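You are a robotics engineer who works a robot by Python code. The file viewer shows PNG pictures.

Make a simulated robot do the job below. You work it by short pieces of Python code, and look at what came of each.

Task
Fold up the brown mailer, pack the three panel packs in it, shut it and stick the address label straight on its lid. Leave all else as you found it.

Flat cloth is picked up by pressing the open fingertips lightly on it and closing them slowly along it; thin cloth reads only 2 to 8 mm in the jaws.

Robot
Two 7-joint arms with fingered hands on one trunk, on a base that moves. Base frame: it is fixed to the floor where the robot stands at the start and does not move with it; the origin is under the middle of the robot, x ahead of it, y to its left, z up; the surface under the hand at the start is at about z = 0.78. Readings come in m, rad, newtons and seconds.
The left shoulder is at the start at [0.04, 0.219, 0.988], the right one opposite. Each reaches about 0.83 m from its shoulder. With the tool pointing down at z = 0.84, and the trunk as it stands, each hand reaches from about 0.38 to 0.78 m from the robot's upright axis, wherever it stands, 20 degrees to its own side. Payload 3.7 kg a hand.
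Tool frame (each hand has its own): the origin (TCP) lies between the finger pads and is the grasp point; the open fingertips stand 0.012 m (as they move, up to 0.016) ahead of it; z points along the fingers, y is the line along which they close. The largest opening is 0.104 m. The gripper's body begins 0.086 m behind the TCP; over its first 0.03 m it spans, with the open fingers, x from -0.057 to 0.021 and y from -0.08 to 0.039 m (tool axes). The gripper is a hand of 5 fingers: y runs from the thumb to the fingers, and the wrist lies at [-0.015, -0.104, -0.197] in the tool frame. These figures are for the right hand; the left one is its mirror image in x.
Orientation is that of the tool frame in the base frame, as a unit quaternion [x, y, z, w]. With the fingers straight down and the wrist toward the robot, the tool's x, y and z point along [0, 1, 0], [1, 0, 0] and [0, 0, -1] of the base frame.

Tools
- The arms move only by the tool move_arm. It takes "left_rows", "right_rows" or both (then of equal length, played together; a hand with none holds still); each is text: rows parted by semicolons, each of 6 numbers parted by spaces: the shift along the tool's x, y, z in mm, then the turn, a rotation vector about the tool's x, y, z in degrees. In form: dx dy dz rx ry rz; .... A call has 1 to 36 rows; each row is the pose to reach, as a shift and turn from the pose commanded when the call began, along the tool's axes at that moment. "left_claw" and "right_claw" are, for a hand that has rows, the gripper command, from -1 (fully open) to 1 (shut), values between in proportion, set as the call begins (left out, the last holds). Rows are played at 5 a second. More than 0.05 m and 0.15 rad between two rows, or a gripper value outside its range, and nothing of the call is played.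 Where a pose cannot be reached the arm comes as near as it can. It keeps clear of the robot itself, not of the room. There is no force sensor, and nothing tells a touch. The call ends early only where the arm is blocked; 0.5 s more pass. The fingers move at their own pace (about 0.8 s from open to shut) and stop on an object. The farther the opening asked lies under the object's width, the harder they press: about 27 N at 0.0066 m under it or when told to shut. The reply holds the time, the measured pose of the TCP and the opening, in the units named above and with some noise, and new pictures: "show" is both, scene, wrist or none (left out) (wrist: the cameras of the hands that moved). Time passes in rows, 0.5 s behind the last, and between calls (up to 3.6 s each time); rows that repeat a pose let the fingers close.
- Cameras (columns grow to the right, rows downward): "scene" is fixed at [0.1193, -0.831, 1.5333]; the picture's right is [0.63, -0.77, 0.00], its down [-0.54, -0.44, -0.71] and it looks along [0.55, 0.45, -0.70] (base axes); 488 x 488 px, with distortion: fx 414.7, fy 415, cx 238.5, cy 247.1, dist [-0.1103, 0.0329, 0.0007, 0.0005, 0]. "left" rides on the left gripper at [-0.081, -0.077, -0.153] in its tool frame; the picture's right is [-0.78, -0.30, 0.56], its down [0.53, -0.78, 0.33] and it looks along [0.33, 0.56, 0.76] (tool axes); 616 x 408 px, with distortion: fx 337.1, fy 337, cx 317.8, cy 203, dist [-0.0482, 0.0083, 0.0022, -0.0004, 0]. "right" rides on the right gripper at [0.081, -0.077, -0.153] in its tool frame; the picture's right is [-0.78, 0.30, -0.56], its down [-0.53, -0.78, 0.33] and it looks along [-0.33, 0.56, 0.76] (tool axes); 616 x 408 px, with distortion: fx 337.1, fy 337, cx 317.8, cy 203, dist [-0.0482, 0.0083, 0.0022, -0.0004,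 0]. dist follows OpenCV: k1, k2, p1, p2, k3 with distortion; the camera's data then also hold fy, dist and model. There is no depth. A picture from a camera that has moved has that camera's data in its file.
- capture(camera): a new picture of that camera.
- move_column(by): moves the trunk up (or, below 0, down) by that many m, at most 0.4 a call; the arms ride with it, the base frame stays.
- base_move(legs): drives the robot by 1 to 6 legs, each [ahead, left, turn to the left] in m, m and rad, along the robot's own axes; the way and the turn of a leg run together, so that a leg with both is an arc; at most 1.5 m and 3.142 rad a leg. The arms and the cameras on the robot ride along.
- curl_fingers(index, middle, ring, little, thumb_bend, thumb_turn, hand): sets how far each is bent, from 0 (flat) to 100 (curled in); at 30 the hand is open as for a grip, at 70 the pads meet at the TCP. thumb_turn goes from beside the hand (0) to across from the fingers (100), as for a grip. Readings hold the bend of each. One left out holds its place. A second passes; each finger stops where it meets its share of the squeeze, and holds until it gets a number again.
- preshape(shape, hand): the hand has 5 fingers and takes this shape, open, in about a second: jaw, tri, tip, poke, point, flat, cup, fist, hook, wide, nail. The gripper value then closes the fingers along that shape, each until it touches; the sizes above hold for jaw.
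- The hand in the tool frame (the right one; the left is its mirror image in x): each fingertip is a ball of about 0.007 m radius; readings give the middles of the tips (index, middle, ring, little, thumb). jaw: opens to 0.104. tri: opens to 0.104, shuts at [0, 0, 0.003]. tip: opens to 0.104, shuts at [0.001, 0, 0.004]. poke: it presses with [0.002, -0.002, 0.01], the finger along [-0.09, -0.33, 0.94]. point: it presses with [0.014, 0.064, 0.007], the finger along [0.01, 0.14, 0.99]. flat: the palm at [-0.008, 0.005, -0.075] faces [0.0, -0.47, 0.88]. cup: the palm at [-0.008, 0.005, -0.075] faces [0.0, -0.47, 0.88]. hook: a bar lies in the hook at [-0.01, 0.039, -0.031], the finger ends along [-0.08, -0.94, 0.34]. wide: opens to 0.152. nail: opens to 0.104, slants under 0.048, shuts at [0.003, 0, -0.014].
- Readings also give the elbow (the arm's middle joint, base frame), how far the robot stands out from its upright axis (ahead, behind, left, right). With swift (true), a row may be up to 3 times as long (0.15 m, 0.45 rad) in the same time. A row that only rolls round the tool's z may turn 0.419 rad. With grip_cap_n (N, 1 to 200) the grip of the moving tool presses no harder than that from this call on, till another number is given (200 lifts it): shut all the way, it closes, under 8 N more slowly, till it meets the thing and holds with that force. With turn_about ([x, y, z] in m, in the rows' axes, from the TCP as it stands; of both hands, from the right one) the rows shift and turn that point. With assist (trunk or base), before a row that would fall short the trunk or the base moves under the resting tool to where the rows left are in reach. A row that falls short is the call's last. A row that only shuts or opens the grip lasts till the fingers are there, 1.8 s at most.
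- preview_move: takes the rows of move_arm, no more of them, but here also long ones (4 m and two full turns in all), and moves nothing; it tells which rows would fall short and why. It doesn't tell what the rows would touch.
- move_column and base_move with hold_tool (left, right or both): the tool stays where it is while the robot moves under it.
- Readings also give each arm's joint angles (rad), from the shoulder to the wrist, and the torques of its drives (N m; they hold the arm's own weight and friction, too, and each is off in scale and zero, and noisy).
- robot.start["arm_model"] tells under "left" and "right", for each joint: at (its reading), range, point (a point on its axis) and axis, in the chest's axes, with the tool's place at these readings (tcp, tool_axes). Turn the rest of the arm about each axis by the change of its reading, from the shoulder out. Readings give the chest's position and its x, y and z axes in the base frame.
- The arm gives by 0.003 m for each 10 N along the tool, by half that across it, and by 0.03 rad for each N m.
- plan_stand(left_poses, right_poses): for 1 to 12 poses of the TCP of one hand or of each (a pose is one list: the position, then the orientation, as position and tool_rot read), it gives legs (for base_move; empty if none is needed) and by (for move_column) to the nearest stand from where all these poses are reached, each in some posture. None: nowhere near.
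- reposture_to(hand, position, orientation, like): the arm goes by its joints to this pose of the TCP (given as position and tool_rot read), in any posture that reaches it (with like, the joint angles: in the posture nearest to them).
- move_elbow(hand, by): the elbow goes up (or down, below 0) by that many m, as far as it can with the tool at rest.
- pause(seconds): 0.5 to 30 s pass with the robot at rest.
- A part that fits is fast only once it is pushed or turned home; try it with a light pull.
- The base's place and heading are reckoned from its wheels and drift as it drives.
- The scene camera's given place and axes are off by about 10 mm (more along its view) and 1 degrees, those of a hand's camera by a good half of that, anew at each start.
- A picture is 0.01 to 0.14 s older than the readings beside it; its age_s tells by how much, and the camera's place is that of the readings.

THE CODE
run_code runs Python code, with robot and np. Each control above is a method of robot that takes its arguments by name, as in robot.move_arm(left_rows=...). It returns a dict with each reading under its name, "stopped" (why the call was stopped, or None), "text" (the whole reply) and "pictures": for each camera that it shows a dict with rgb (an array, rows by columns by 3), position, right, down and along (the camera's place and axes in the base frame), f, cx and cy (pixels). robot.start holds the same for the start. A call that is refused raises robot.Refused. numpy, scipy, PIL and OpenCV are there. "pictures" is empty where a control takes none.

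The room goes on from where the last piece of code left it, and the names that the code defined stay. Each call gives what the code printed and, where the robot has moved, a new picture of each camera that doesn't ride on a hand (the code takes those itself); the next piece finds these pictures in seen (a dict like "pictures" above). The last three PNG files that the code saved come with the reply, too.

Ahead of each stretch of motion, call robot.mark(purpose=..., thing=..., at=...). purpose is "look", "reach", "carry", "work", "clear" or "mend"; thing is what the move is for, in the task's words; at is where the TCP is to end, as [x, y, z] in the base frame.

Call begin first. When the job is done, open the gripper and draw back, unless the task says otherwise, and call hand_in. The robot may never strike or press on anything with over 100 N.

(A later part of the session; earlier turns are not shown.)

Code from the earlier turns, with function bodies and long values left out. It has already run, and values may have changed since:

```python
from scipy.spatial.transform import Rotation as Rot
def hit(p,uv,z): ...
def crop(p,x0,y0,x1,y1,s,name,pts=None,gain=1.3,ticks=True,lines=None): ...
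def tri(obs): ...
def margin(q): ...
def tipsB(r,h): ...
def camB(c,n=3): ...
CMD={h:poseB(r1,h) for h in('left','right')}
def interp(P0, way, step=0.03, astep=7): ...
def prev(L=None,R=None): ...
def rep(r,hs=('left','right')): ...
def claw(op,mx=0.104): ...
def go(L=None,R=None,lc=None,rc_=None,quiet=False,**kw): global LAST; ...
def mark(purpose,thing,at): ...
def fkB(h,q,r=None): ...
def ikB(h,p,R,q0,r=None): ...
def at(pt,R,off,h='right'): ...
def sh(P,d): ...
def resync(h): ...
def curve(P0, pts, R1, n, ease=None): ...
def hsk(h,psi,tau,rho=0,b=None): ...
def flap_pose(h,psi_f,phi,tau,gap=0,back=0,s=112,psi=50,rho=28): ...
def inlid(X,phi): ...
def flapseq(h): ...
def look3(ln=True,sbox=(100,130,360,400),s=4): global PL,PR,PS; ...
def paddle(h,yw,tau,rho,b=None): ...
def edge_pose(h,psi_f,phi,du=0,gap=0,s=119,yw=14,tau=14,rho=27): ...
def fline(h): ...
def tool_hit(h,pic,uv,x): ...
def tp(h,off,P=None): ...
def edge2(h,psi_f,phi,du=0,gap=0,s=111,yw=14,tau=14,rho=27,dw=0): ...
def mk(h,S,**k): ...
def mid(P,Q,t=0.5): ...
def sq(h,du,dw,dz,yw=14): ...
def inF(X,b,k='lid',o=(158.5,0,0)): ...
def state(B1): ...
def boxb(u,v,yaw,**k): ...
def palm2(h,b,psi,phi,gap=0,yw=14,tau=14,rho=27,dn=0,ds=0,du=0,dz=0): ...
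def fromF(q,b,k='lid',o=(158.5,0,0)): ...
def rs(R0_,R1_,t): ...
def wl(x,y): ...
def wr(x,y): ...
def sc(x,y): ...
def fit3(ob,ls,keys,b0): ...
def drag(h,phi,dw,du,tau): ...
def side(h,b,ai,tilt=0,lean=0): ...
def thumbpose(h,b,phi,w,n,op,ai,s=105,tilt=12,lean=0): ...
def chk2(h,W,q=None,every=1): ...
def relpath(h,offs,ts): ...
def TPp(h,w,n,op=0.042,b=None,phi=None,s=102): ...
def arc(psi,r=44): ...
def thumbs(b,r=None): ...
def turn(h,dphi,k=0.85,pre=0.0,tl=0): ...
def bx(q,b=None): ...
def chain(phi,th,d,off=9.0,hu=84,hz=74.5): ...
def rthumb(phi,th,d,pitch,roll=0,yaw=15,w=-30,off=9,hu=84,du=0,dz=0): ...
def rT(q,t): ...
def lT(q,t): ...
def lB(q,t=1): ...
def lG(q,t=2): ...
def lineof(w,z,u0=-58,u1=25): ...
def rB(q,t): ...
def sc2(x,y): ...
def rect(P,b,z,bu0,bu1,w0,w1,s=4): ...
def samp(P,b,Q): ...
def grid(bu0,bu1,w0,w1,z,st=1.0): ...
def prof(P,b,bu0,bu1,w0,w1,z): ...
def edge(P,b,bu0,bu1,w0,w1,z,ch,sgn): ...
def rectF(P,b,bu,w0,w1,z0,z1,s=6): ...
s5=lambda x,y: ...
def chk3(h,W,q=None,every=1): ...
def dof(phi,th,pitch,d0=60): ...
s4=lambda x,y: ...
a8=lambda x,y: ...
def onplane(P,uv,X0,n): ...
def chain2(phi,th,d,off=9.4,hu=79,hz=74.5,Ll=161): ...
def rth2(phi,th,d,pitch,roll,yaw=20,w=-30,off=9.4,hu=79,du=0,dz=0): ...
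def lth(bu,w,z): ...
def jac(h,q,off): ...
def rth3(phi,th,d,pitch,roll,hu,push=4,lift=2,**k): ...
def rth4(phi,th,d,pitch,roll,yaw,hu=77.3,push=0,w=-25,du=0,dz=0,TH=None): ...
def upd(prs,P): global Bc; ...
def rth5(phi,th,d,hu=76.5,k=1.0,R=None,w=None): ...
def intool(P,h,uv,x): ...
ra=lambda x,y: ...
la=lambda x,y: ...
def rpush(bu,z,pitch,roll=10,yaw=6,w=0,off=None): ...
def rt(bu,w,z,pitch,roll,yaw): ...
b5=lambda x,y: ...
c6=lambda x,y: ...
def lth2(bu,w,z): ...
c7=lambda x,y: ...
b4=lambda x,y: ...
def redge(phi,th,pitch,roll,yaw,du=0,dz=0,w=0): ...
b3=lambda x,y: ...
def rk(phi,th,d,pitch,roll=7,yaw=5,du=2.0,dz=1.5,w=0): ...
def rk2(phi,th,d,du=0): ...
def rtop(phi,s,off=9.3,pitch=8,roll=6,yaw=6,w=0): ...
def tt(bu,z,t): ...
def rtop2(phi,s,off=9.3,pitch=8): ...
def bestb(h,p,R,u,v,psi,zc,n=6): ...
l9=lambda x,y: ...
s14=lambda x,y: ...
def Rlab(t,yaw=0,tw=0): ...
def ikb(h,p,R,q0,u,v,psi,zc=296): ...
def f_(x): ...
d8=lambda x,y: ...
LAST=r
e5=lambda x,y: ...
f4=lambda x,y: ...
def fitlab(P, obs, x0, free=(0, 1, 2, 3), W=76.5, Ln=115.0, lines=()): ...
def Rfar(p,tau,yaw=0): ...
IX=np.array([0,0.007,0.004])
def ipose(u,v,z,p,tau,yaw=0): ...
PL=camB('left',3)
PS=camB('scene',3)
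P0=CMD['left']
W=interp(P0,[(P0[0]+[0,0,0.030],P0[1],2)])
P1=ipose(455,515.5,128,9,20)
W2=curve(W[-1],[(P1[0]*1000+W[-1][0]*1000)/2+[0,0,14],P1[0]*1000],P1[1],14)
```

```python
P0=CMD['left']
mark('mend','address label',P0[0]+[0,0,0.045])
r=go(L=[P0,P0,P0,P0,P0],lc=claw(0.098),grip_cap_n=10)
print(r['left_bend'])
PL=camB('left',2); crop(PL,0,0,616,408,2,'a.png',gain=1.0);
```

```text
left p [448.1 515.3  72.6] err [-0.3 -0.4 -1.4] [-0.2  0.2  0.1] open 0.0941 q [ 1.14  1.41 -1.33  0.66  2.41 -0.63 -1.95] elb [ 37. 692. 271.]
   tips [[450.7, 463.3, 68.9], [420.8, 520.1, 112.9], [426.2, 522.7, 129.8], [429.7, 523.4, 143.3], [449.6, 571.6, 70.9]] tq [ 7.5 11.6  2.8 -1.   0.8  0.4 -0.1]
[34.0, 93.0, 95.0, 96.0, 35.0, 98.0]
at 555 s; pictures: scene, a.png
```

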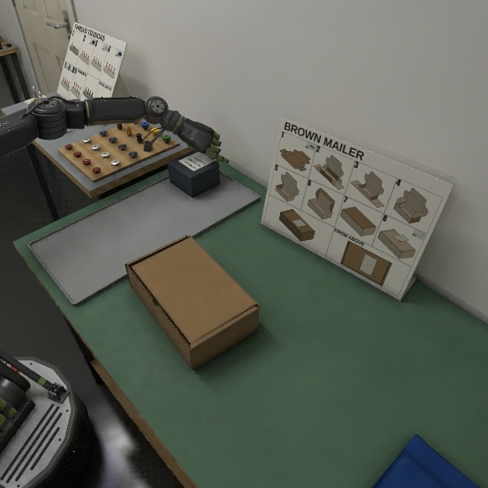

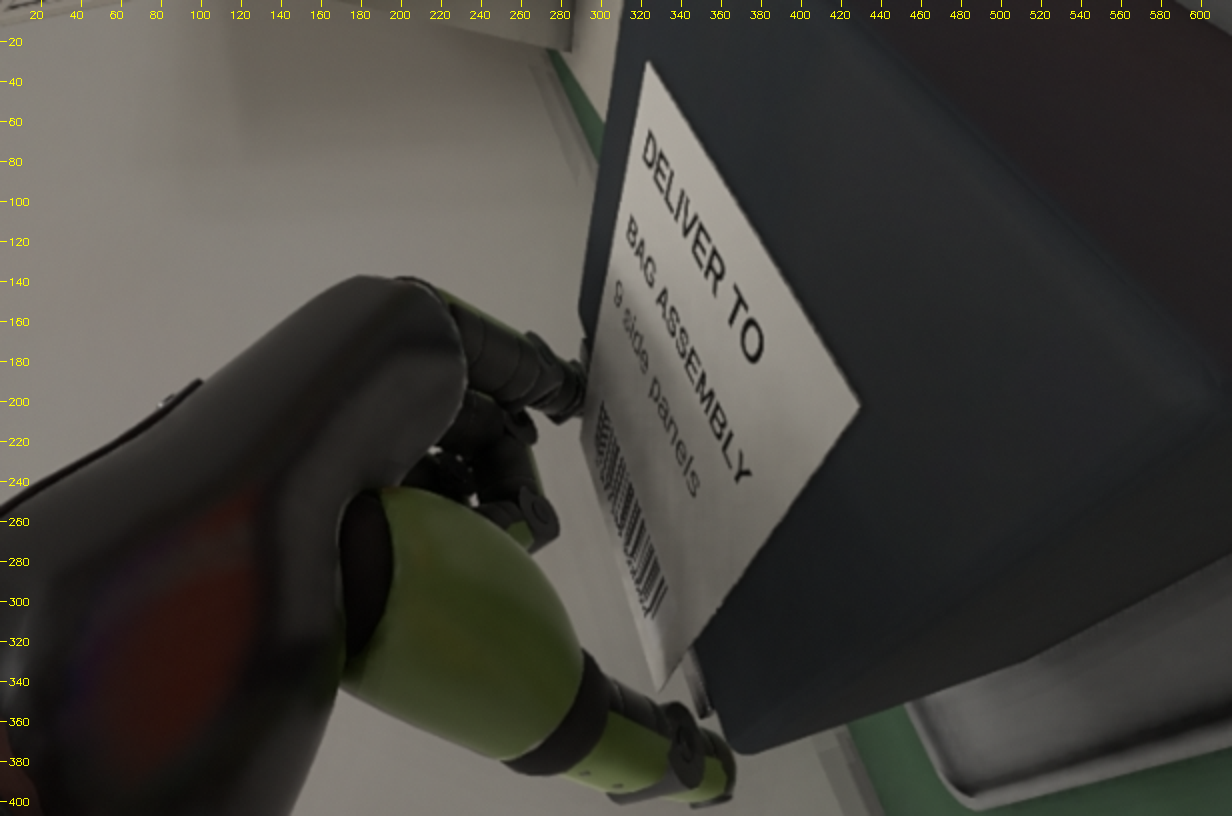

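```python
P0=CMD['left']
P1=ipose(455,515.5,125,9,20)
mark('reach','address label',P1[0])
W=interp(P0,[(P0[0]+[0,0,0.032],P0[1],2)])
r=go(L=W,quiet=True)
PLa=camB('left',1)
W2=curve(W[-1],[(P1[0]*1000+W[-1][0]*1000)/2+[0,0,12],P1[0]*1000],P1[1],13)
r=go(L=W2,lc=claw(0.012))
print(r['left_bend'],np.array(r['left_fingertips'])*1000)
PL=camB('left',2); crop(PL,0,0,616,408,2,'a.png',gain=1.0);
```

```text
left p [447.1 516.4 125.7] err [-0.4 -0.5 -1.9] [-0.2  0.3 -0. ] open 0.0095 q [ 1.43  1.43 -1.4   0.75  1.5  -0.71  0.52] elb [ 39. 692. 291.]
   tips [[460.9, 513.8, 124.7], [438.4, 541.3, 165.8], [433.9, 558.4, 167.6], [432.3, 572.8, 170.5], [433.6, 515.5, 121.5]] tq [ 8.1  5.2  3.   0.3  0.1  0.6 -0.1]
[65.0, 93.0, 95.0, 96.0, 67.0, 100.0] [[ -1.4  13.5   3.8]
 [  9.2  -2.5 -47. ]
 [ 24.4  -6.7 -55.2]
 [ 36.8  -7.9 -63.1]
 [ -0.1 -14.    2.3]]
at 558 s; pictures: scene, a.png
```

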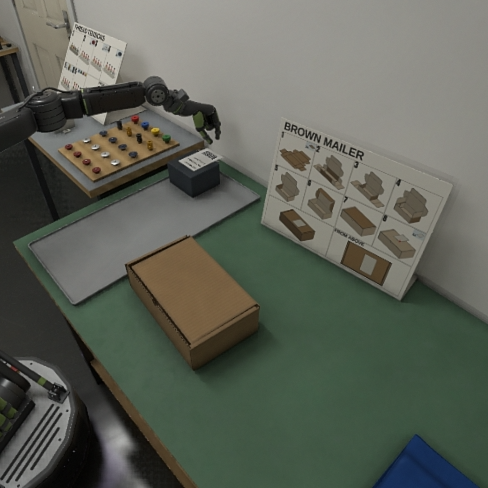

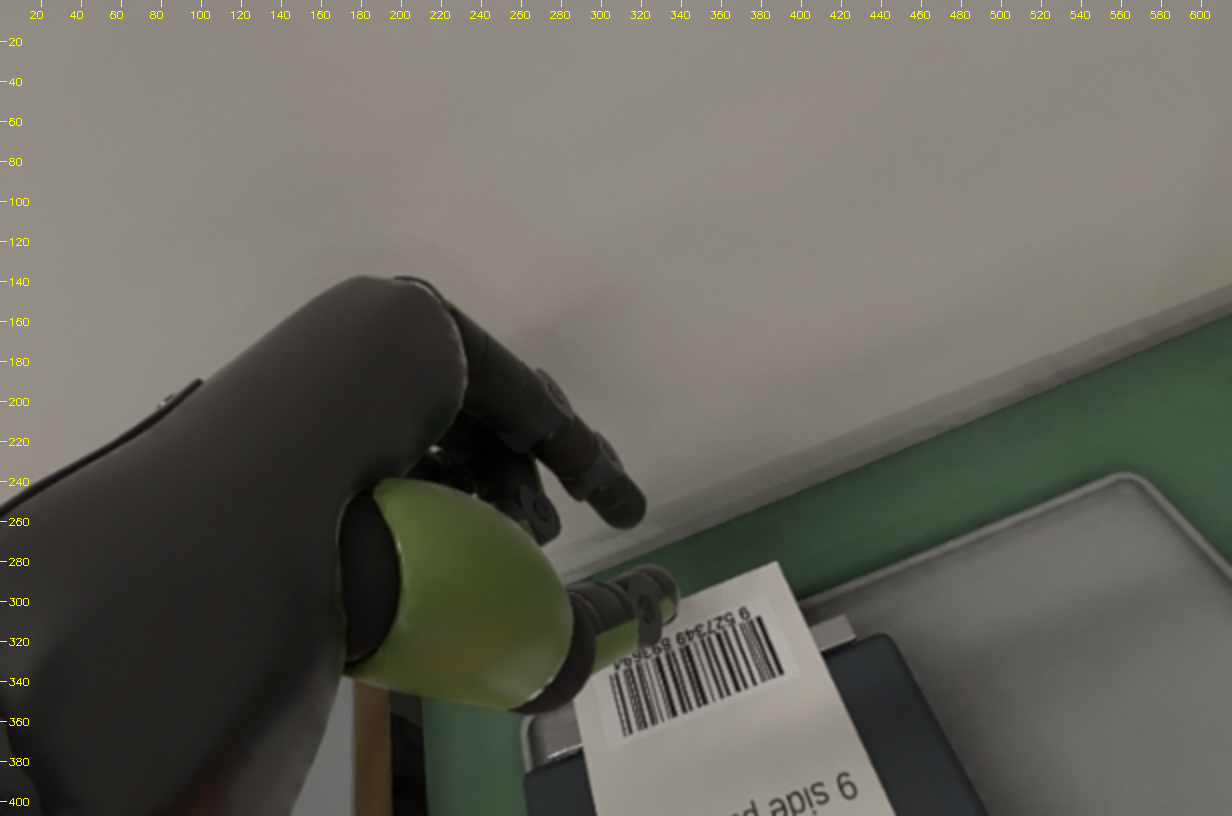

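```python
r=robot.curl_fingers(index=69,thumb_bend=0,hand='left'); LAST=r
rep(r,['left']); print(r['left_bend'],np.array(r['left_fingertips'])*1000)
PL=camB('left',2); crop(PL,0,0,616,408,2,'a.png',gain=1.0);
```

```text
left p [447.1 516.9 127.5] err [-0.4  0.  -0.1] [-0.1  0.2  0. ] open 0.0537 q [ 1.43  1.43 -1.4   0.74  1.5  -0.71  0.5 ] elb [ 40. 694. 291.]
   tips [[455.9, 510.6, 126.4], [438.3, 541.7, 167.7], [433.8, 558.8, 169.5], [432.1, 573.1, 172.4], [387.8, 523.4, 114.5]] tq [ 7.6  4.5  2.9  0.2  0.1  0.6 -0.1]
[69.0, 93.0, 95.0, 96.0, 33.0, 100.0] [[ -5.1   8.5   4.5]
 [  9.2  -2.5 -47. ]
 [ 24.4  -6.7 -55.2]
 [ 36.8  -7.9 -63.1]
 [  7.4 -60.6   1.3]]
at 560 s; pictures: scene, a.png
```

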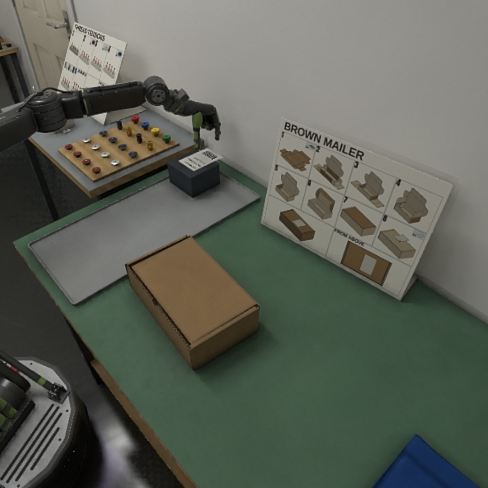

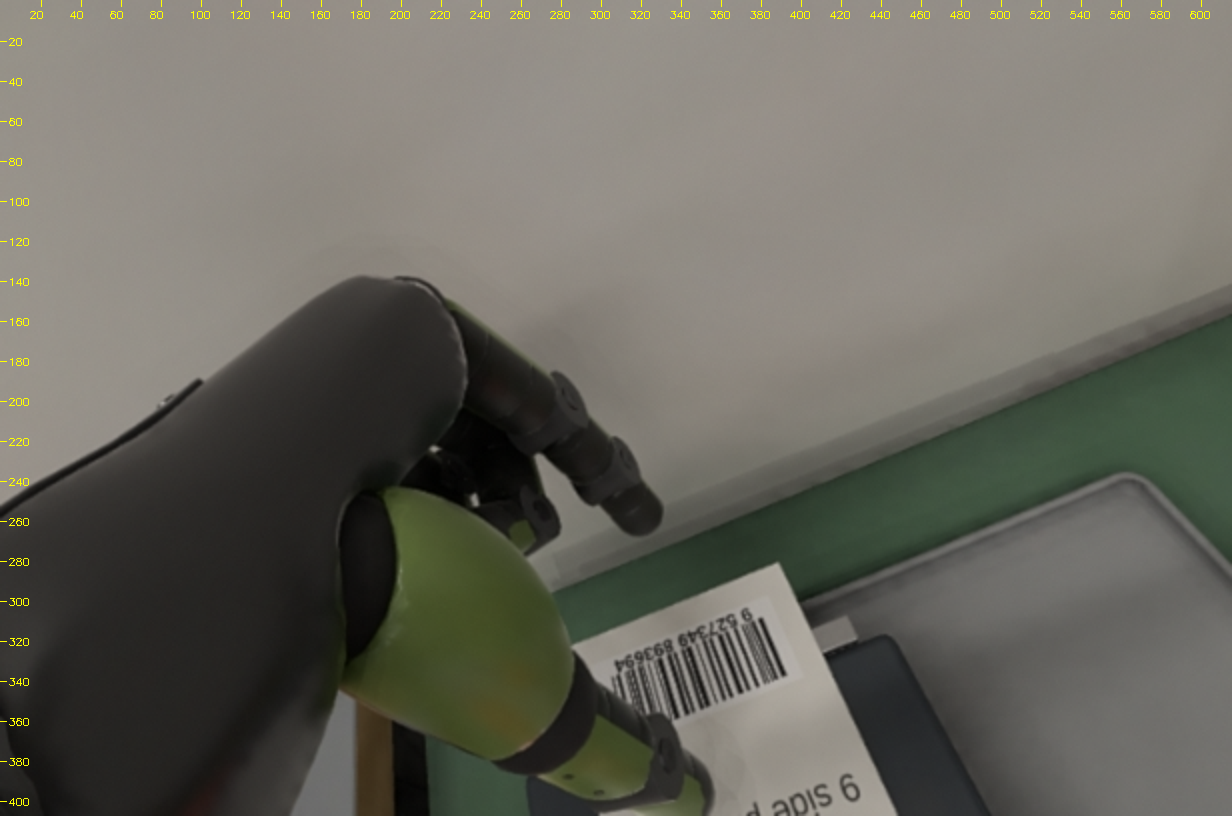

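```python
r=robot.capture(camera='left')
print([k for k in r.keys()])
if 'left_bend' in r:
    print(r['t'],r['left_bend'],np.array(r['left_fingertips'])*1000); print(tipsB(r,'left')*1000)
PL=camB('left',2); crop(PL,0,0,616,408,2,'a.png',gain=1.0);
```

```text
['stopped', 'text', 'taken', 'pictures']
at 560 s; pictures: a.png
```

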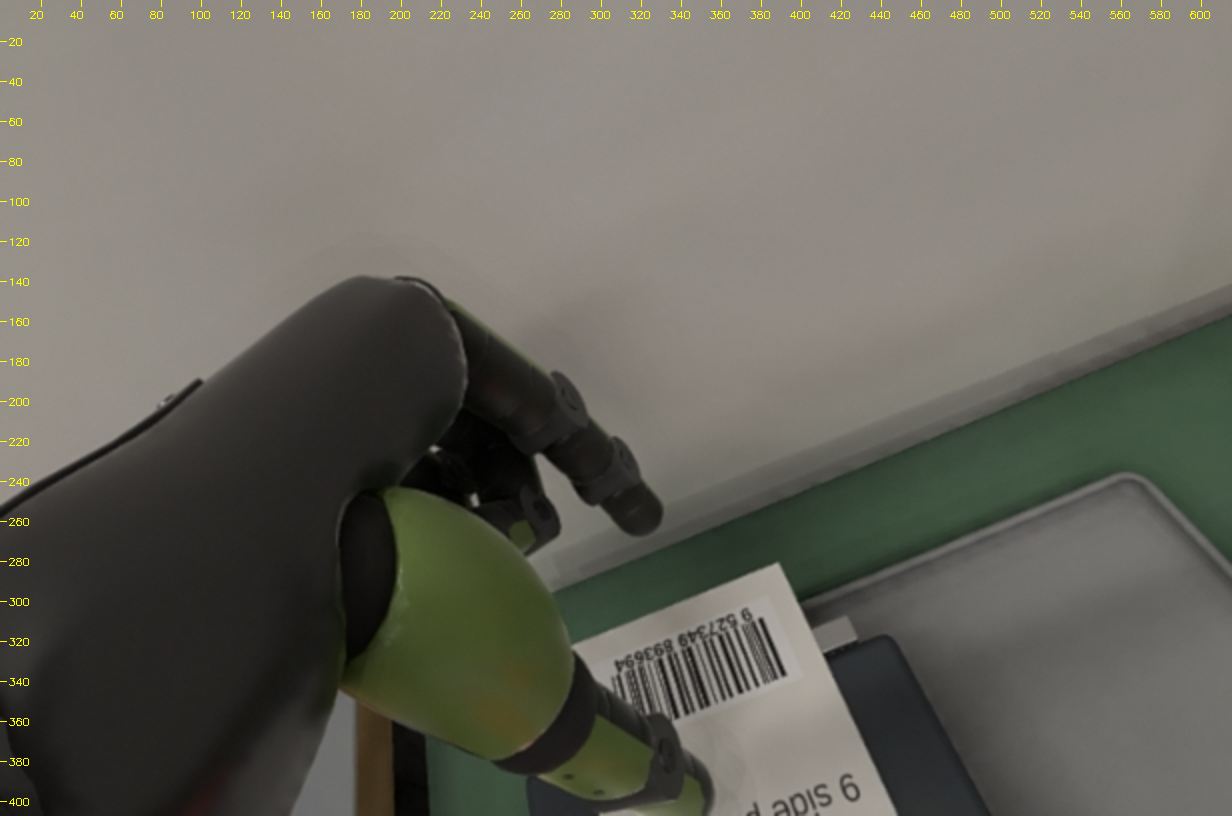

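```python
crop(PL,260,260,460,408,6,'b.png',gain=1.2)
print(hit(PL,[(389,281.5),(286,322.5),(447,407),(298,407)],0.0755)*1000)
r=robot.curl_fingers(thumb_turn=62,thumb_bend=40,hand='left'); LAST=r
rep(r,['left']); print(r['left_bend'],np.array(r['left_fingertips'])*1000)
PL=camB('left',2); crop(PL,0,0,616,408,2,'a.png',gain=1.0);
```

```text
[[451.046 478.976  75.5  ]
 [450.983 552.293  75.5  ]
 [375.107 478.978  75.5  ]
 [400.375 555.809  75.5  ]]
left p [447.1 517.  127.5] err [-0.4  0.1 -0.1] [-0.1  0.2  0. ] open 0.0418 q [ 1.43  1.43 -1.4   0.74  1.5  -0.71  0.5 ] elb [ 40. 694. 291.]
   tips [[456.1, 510.1, 127.6], [438.3, 541.8, 167.7], [433.8, 558.9, 169.5], [432.1, 573.2, 172.4], [399.1, 503.6, 122.5]] tq [ 7.6  4.6  2.8  0.1  0.1  0.6 -0.2]
[69.0, 93.0, 95.0, 96.0, 42.0, 92.0] [[ -6.1   8.9   3.6]
 [  9.2  -2.5 -47. ]
 [ 24.4  -6.7 -55.2]
 [ 36.8  -7.9 -63.1]
 [-13.4 -48.2   2.4]]
at 561 s; pictures: scene, b.png, a.png
```

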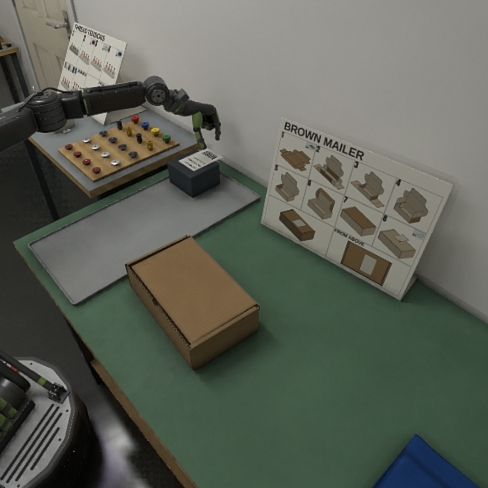

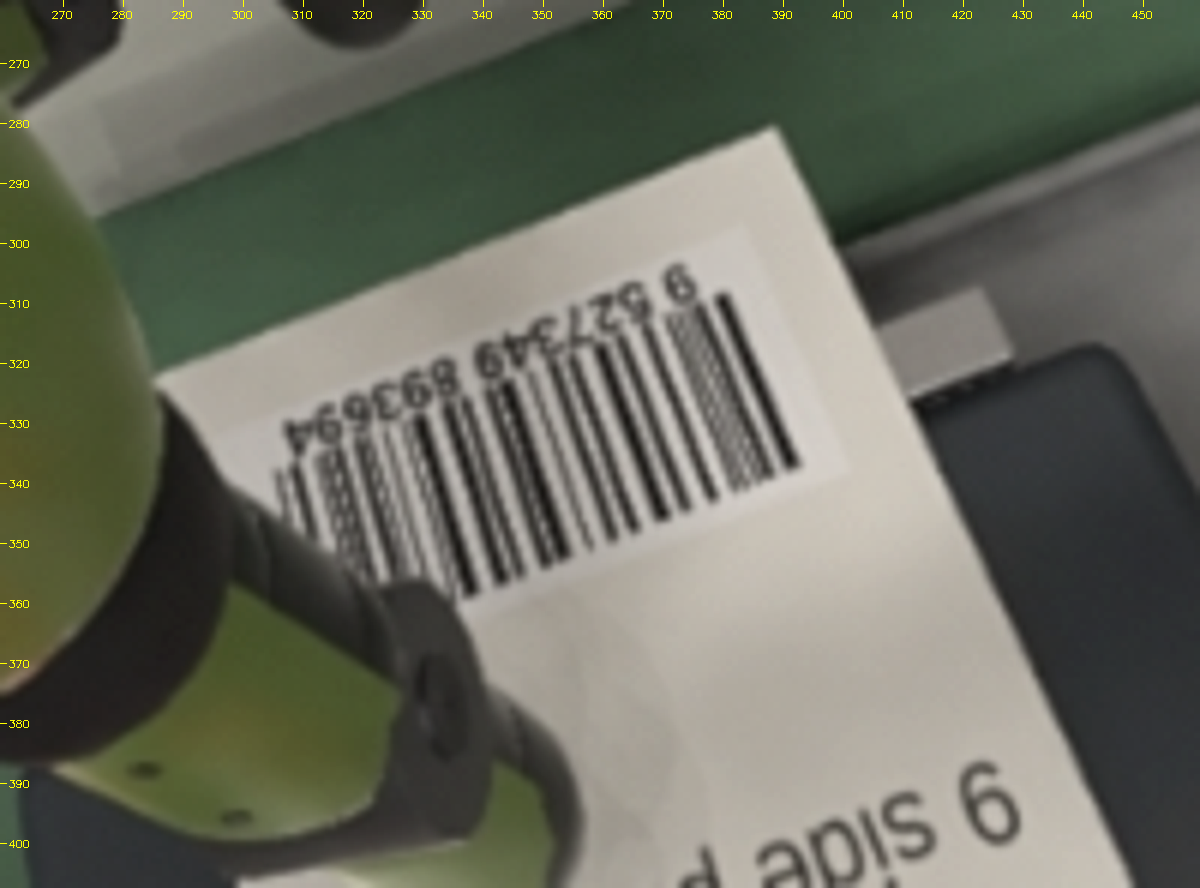

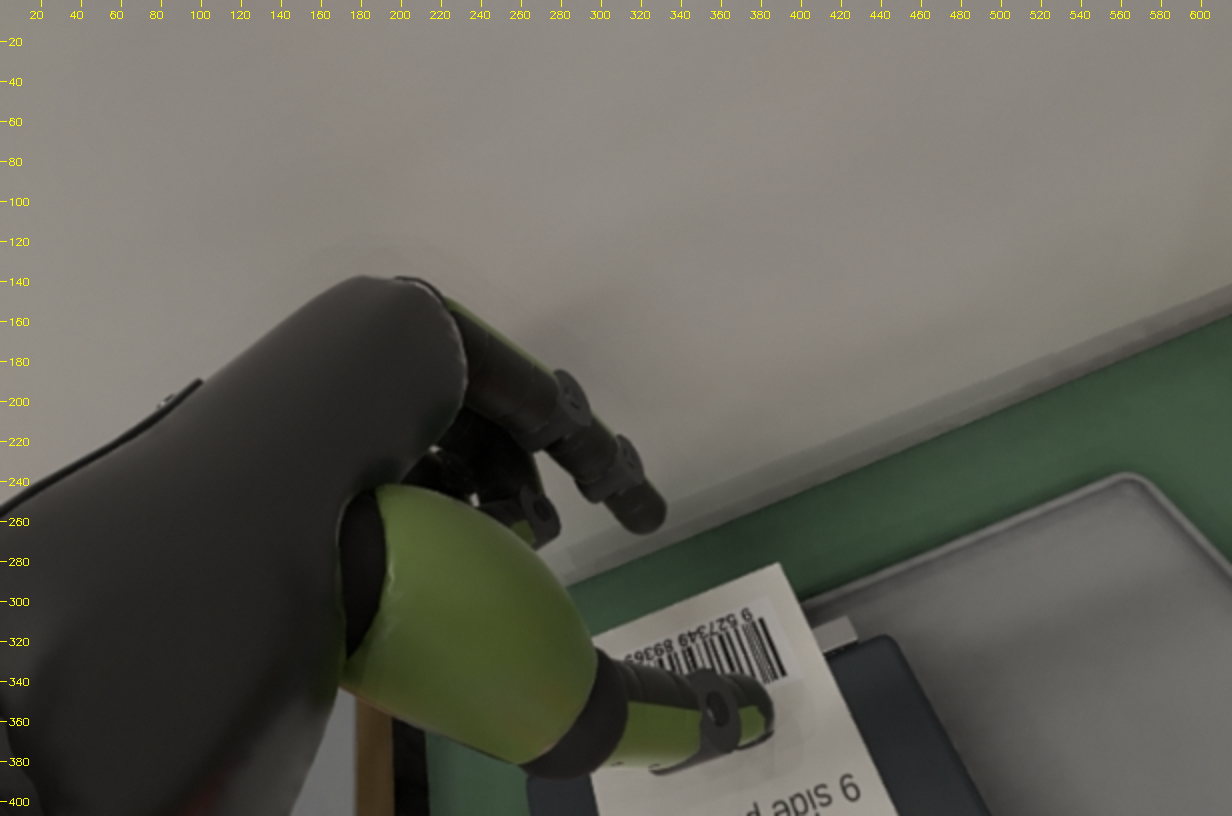

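```python
P1=ipose(462,515.5,102,7,20)
chk2('left',[P1,ipose(462,515.5,66,7,20),ipose(452,515.5,78,5,20),ipose(437,515.5,90,1,20)])
mark('reach','address label',ipose(462,515.5,66,7,20)[0])
r=go(L=interp(CMD['left'],[(P1[0],P1[1],4)]))
print(r['left_bend'],np.array(r['left_fingertips'])*1000)
PL=camB('left',2); crop(PL,0,0,616,408,2,'a.png',gain=1.0);
```

```text
[455. 517. 105.] [ 1.38  1.36 -1.4   0.61  1.61 -0.7   0.4 ] e 0.0001 m 0.57 elb [ 46. 674. 282.]
  [455. 517.  69.] [ 1.27  1.34 -1.4   0.57  1.72 -0.61  0.36] e 0.0001 m 0.53 elb [ 46. 668. 271.]
  [445. 517.  81.] [ 1.32  1.38 -1.41  0.64  1.66 -0.68  0.43] e 0.0001 m 0.61 elb [ 44. 679. 278.]
  [430. 517.  94.] [ 1.38  1.4  -1.41  0.69  1.61 -0.79  0.47] e 0.0000 m 0.66 elb [ 43. 687. 284.]
 max step 0.13
left p [454.7 516.1 104.6] err [ 0.1 -0.7 -0.2] [-0.   0.1 -0.1] open 0.045 q [ 1.38  1.35 -1.38  0.59  1.61 -0.7   0.38] elb [ 43. 670. 283.]
   tips [[463.7, 509.1, 104.4], [447.4, 540.9, 145.1], [443.0, 558.0, 147.0], [441.4, 572.3, 150.0], [405.4, 492.2, 105.9]] tq [ 8.7  5.3  2.4 -0.3  0.1  0.5 -0.2]
[69.0, 93.0, 95.0, 96.0, 43.0, 85.0] [[ -6.1   8.9   3.6]
 [  9.2  -2.5 -47. ]
 [ 24.4  -6.7 -55.2]
 [ 36.8  -7.9 -63.1]
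 [-25.  -48.8   1.5]]
at 562 s; pictures: scene, a.png
```

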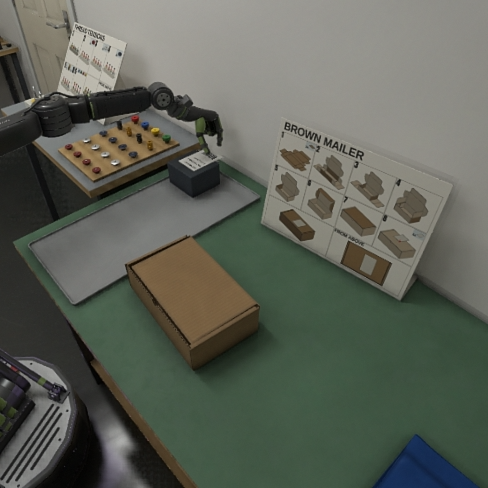

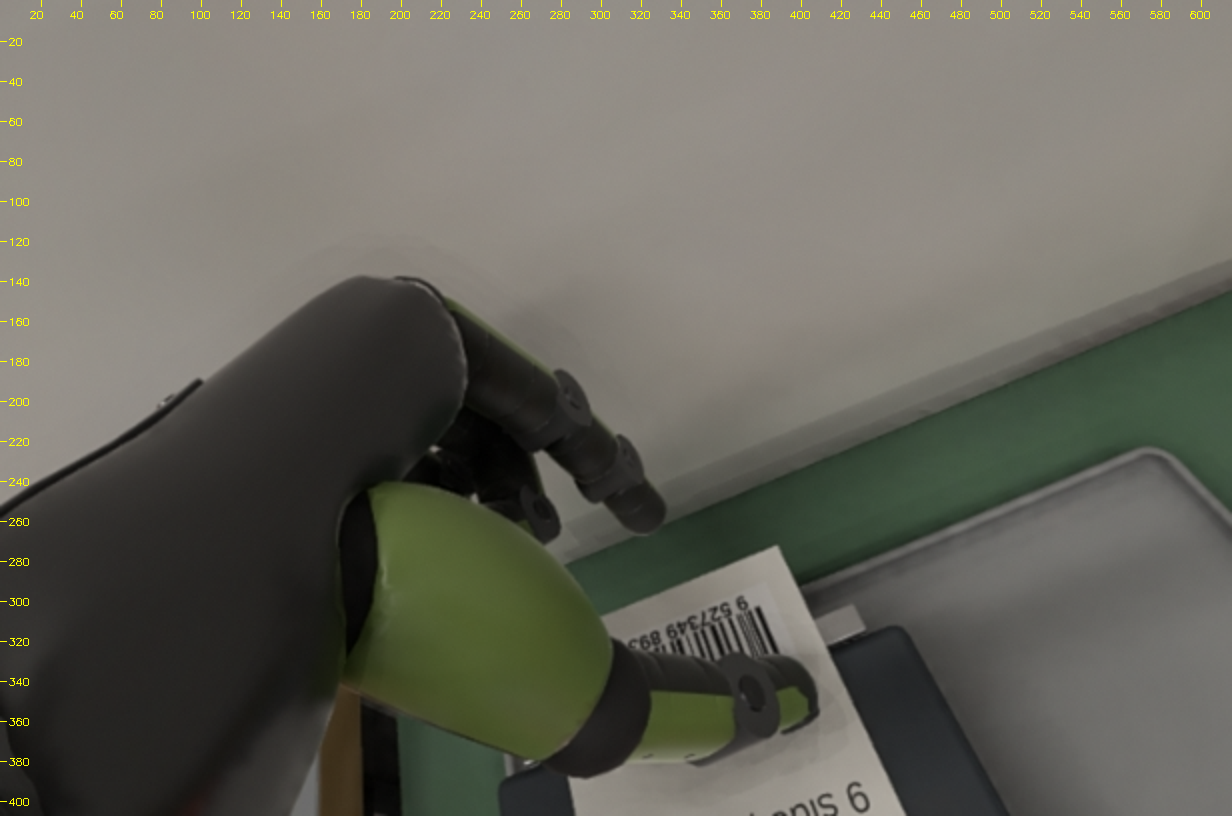

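```python
r=robot.pause(seconds=3); LAST=r
rep(r,['left']); print(r['left_bend'],np.array(r['left_fingertips'])*1000)
PL=camB('left',2); crop(PL,0,0,616,408,2,'a.png',gain=1.0);
```

```text
left p [455.  515.8 104.4] err [ 0.4 -1.1 -0.4] [-0.   0.1 -0.1] open 0.0578 q [ 1.38  1.35 -1.38  0.58  1.61 -0.7   0.38] elb [ 45. 671. 284.]
   tips [[464.0, 508.8, 104.2], [447.6, 540.5, 144.9], [443.2, 557.6, 146.8], [441.7, 572.0, 149.8], [405.1, 470.1, 124.1]] tq [ 8.3  5.8  2.3  0.   0.2  0.6 -0.1]
[69.0, 93.0, 95.0, 96.0, 42.0, 66.0] [[ -6.1   8.9   3.6]
 [  9.2  -2.5 -47. ]
 [ 24.4  -6.7 -55.2]
 [ 36.8  -7.9 -63.1]
 [-51.7 -47.1  -8.3]]
at 565 s; pictures: scene, a.png
```

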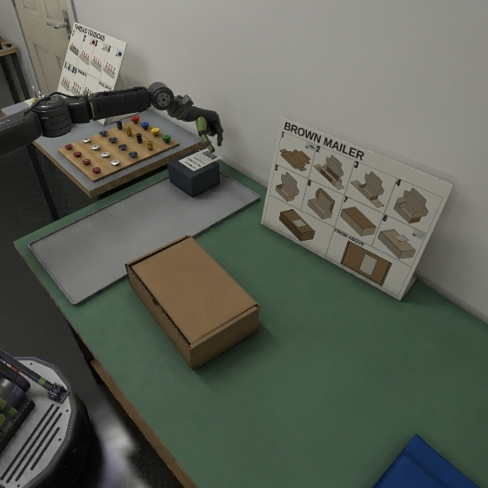

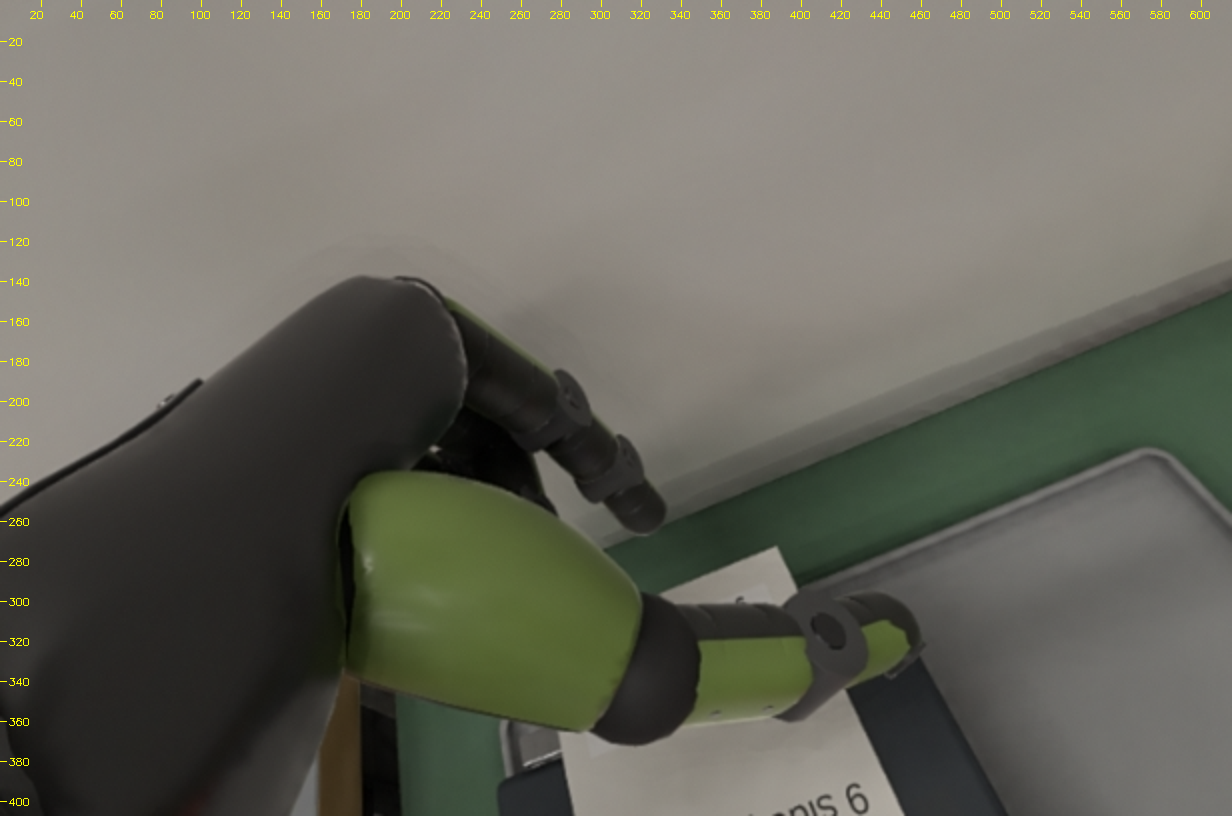

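```python
A=ipose(461,516.5,64,7,20)
r=go(L=interp(CMD['left'],[(A[0],A[1],4)]))
PLb=camB('left',2); crop(PLb,200,180,500,408,4,'b.png',gain=1.2)
print(r['left_bend'])
```

```text
left p [453.9 516.7  66.3] err [ 0.3 -1.2 -0.5] [-0.   0.1 -0.1] open 0.0602 q [ 1.24  1.33 -1.36  0.56  1.72 -0.61  0.35] elb [ 43. 664. 269.]
   tips [[462.9, 509.7, 66.1], [446.6, 541.5, 106.8], [442.2, 558.6, 108.7], [440.6, 572.9, 111.7], [403.0, 468.5, 87.5]] tq [ 8.8 10.2  2.  -0.6  0.2  0.6 -0.1]
[69.0, 93.0, 95.0, 96.0, 36.0, 64.0]
at 567 s; pictures: scene, b.png
```

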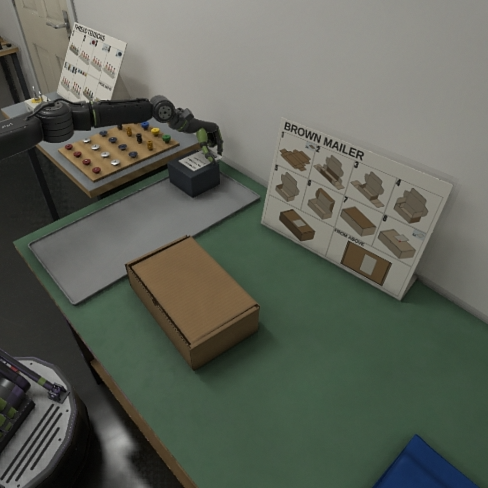

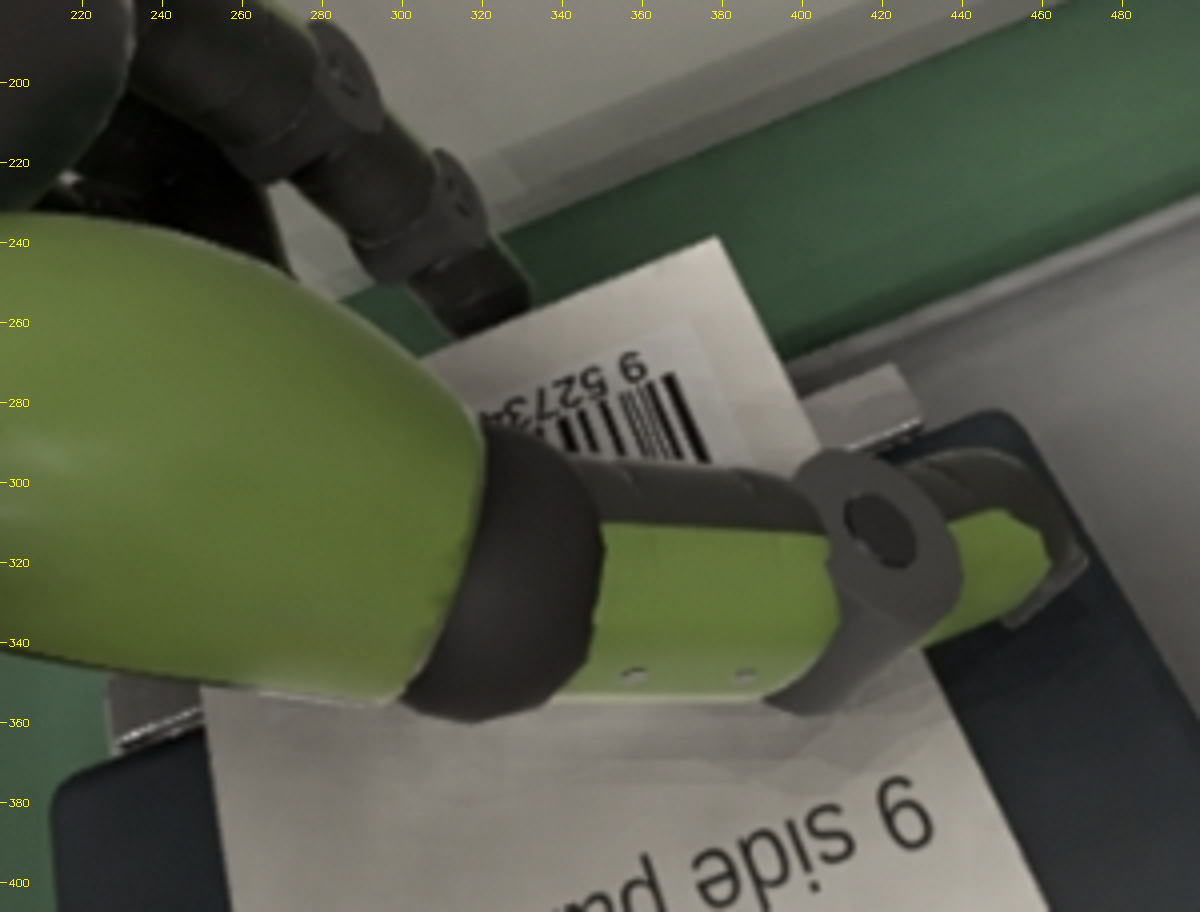

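```python
print(hit(PLb,[(378.7,238.3),(304,268.5),(423.5,270.5),(429.5,285)],0.0755)*1000)
X,res=tri([(PL,(388.7,272.7)),(PLb,(378.7,238.3))]); print(X*1000,res)
PS=camB('scene',4); crop(PS,160,120,240,200,10,'a.png',gain=1.2,pts=[X,tipsB(LAST,'left')[0]]);
```

```text
[[450.665 479.275  75.5  ]
 [450.683 519.955  75.5  ]
 [426.199 467.29   75.5  ]
 [418.923 468.041  75.5  ]]
[451.155 479.137  74.658] [array([-0.1,  0. ]), array([ 0.1, -0.1])]
at 567 s; pictures: a.png
```

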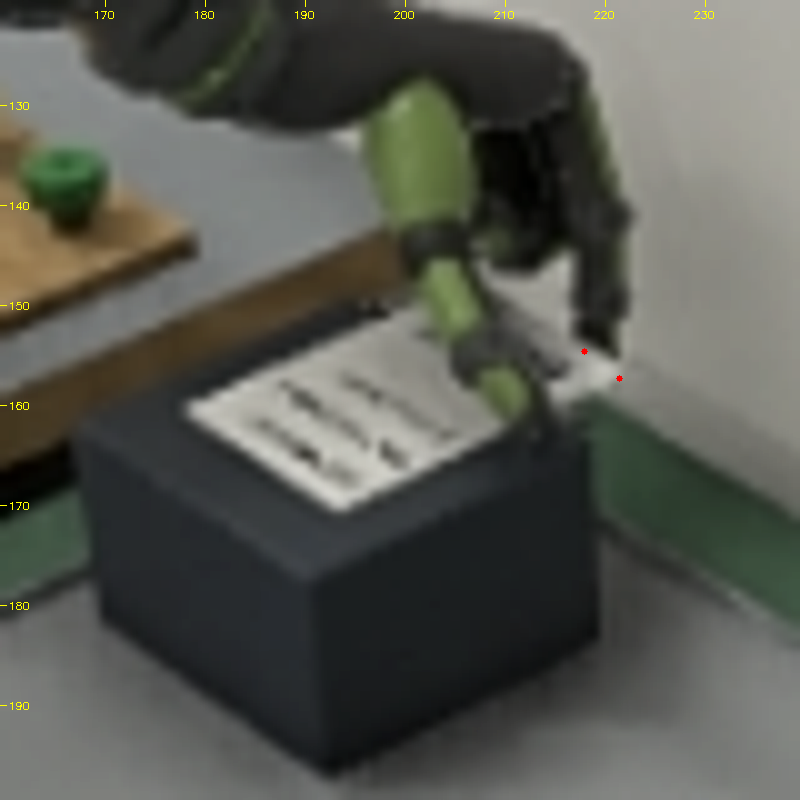

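```python
def ip2(u,z,p,v=518.3): return ipose(u-1.9,v,z-2.1,p,20)
mark('work','address label',ip2(437,89,1)[0])
W=[ip2(459,65.5,7),ip2(455,65.5,7),ip2(452,67,6.5),ip2(449.5,71,6),ip2(447,76,5),ip2(444,81,4)]
r=go(L=W)
PLb=camB('left',2); crop(PLb,200,180,500,408,4,'b.png',gain=1.2)
PS=camB('scene',4); crop(PS,160,120,240,200,10,'a.png',gain=1.2);
```

```text
left p [434.2 519.1  82.9] err [-0.7 -0.5  0.8] [-0.1  0.3 -0. ] open 0.0601 q [ 1.29  1.41 -1.36  0.71  1.62 -0.71  0.48] elb [ 39. 689. 278.]
   tips [[443.1, 512.2, 82.2], [429.0, 543.9, 123.7], [424.7, 561.0, 125.9], [423.3, 575.4, 129.0], [384.2, 470.7, 106.3]] tq [ 7.3  8.5  2.6 -0.1  0.1  0.6 -0.1]
at 569 s; pictures: scene, b.png, a.png
```

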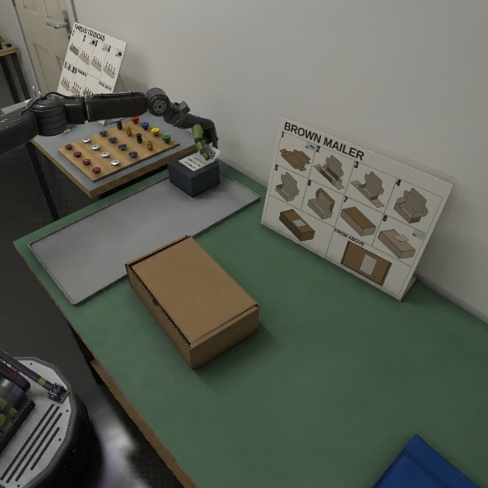

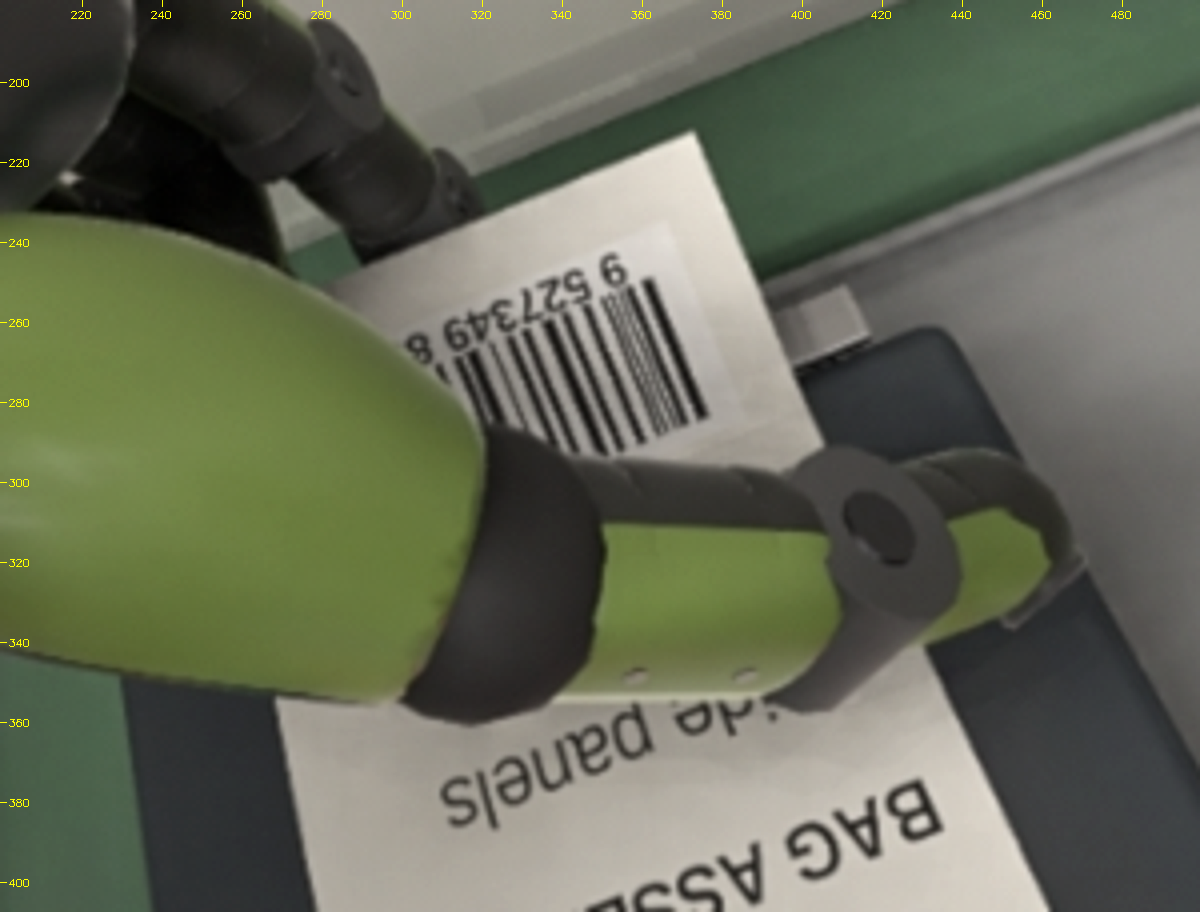

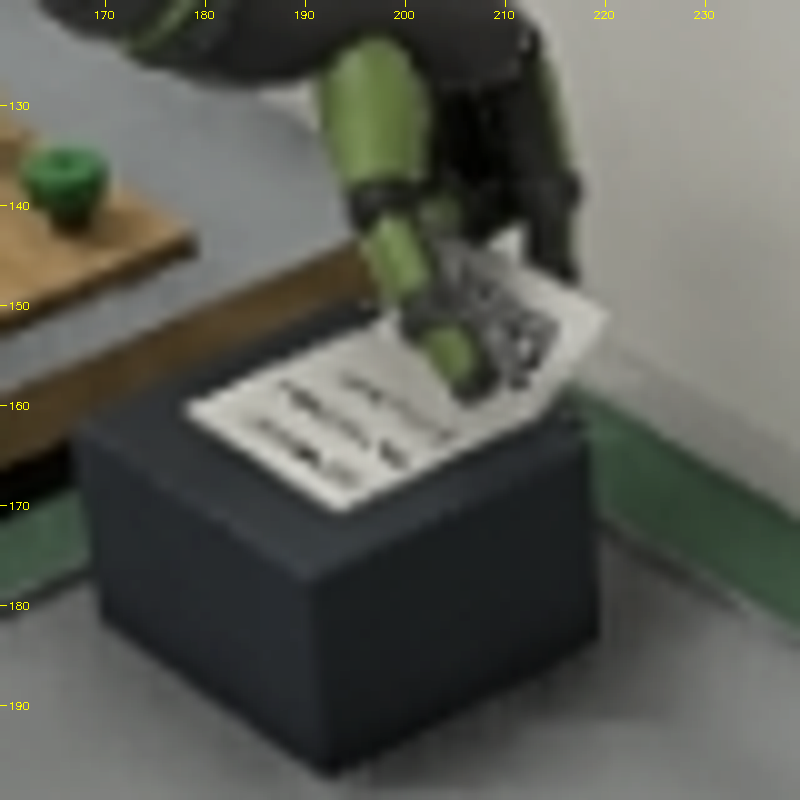

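```python
for uv in [(373.3,212),(381,233),(390,254),(398,272),(405,289),(432,344),(461,405)]:
    print(uv,np.round(onplane(PLb,[uv],np.array([0,0.4792,0]),np.array([0,1.,0]))*1000,1))
X,res=tri([(PLb,(373.3,212)),(PS,(220.2,150.3))]); print(X*1000,res)
```

```text
(373.3, 212) [441.1 479.2 103.9]
(381, 233) [434.2 479.2  93.7]
(390, 254) [424.  479.2  88.6]
(398, 272) [415.  479.2  85.7]
(405, 289) [407.5 479.2  80.7]
(432, 344) [379.6 479.2  83.4]
(461, 405) [355.  479.2  83.2]
[444.986 478.263 100.655] [array([-0.4, -3.2]), array([-0.4,  0.3])]
at 569 s; pictures: none, as the robot has not moved
```

```python
r=robot.curl_fingers(thumb_turn=100,thumb_bend=54,hand='left'); LAST=r
print(r['left_bend'],(tipsB(r,'left')*1000)[[0,4]])
W=[ip2(441,83.5,3.3),ip2(438,85.5,2.6),ip2(435.5,87.3,2),ip2(433,88.5,1.5),ip2(431,89.5,1)]
r=go(L=W); print(r['left_bend'],np.array(r['left_fingertips'])[[0,4]]*1000)
PLb=camB('left',2); crop(PLb,200,180,500,408,4,'b.png',gain=1.2)
PS=camB('scene',4); crop(PS,160,120,240,200,10,'a.png',gain=1.2);
```

```text
[69.0, 93.0, 95.0, 96.0, 55.0, 86.0] [[443.168 511.86   82.562]
 [403.14  495.445  87.721]]
left p [421.  518.9  92.3] err [-1.1 -0.8  1.3] [-0.1  0.1  0.3] open 0.0231 q [ 1.32  1.44 -1.35  0.77  1.58 -0.78  0.53] elb [ 37. 699. 286.]
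   tips [[429.9, 512.0, 91.2], [416.3, 543.6, 133.3], [413.4, 560.7, 135.7], [412.1, 575.1, 138.8], [393.2, 522.0, 87.3]] tq [ 6.3  6.6  2.5 -0.   0.1  0.4 -0.1]
[69.0, 93.0, 95.0, 96.0, 58.0, 100.0] [[ -6.1   8.9   3.6]
 [  4.6 -27.8   3.2]]
at 572 s; pictures: scene, b.png, a.png
```

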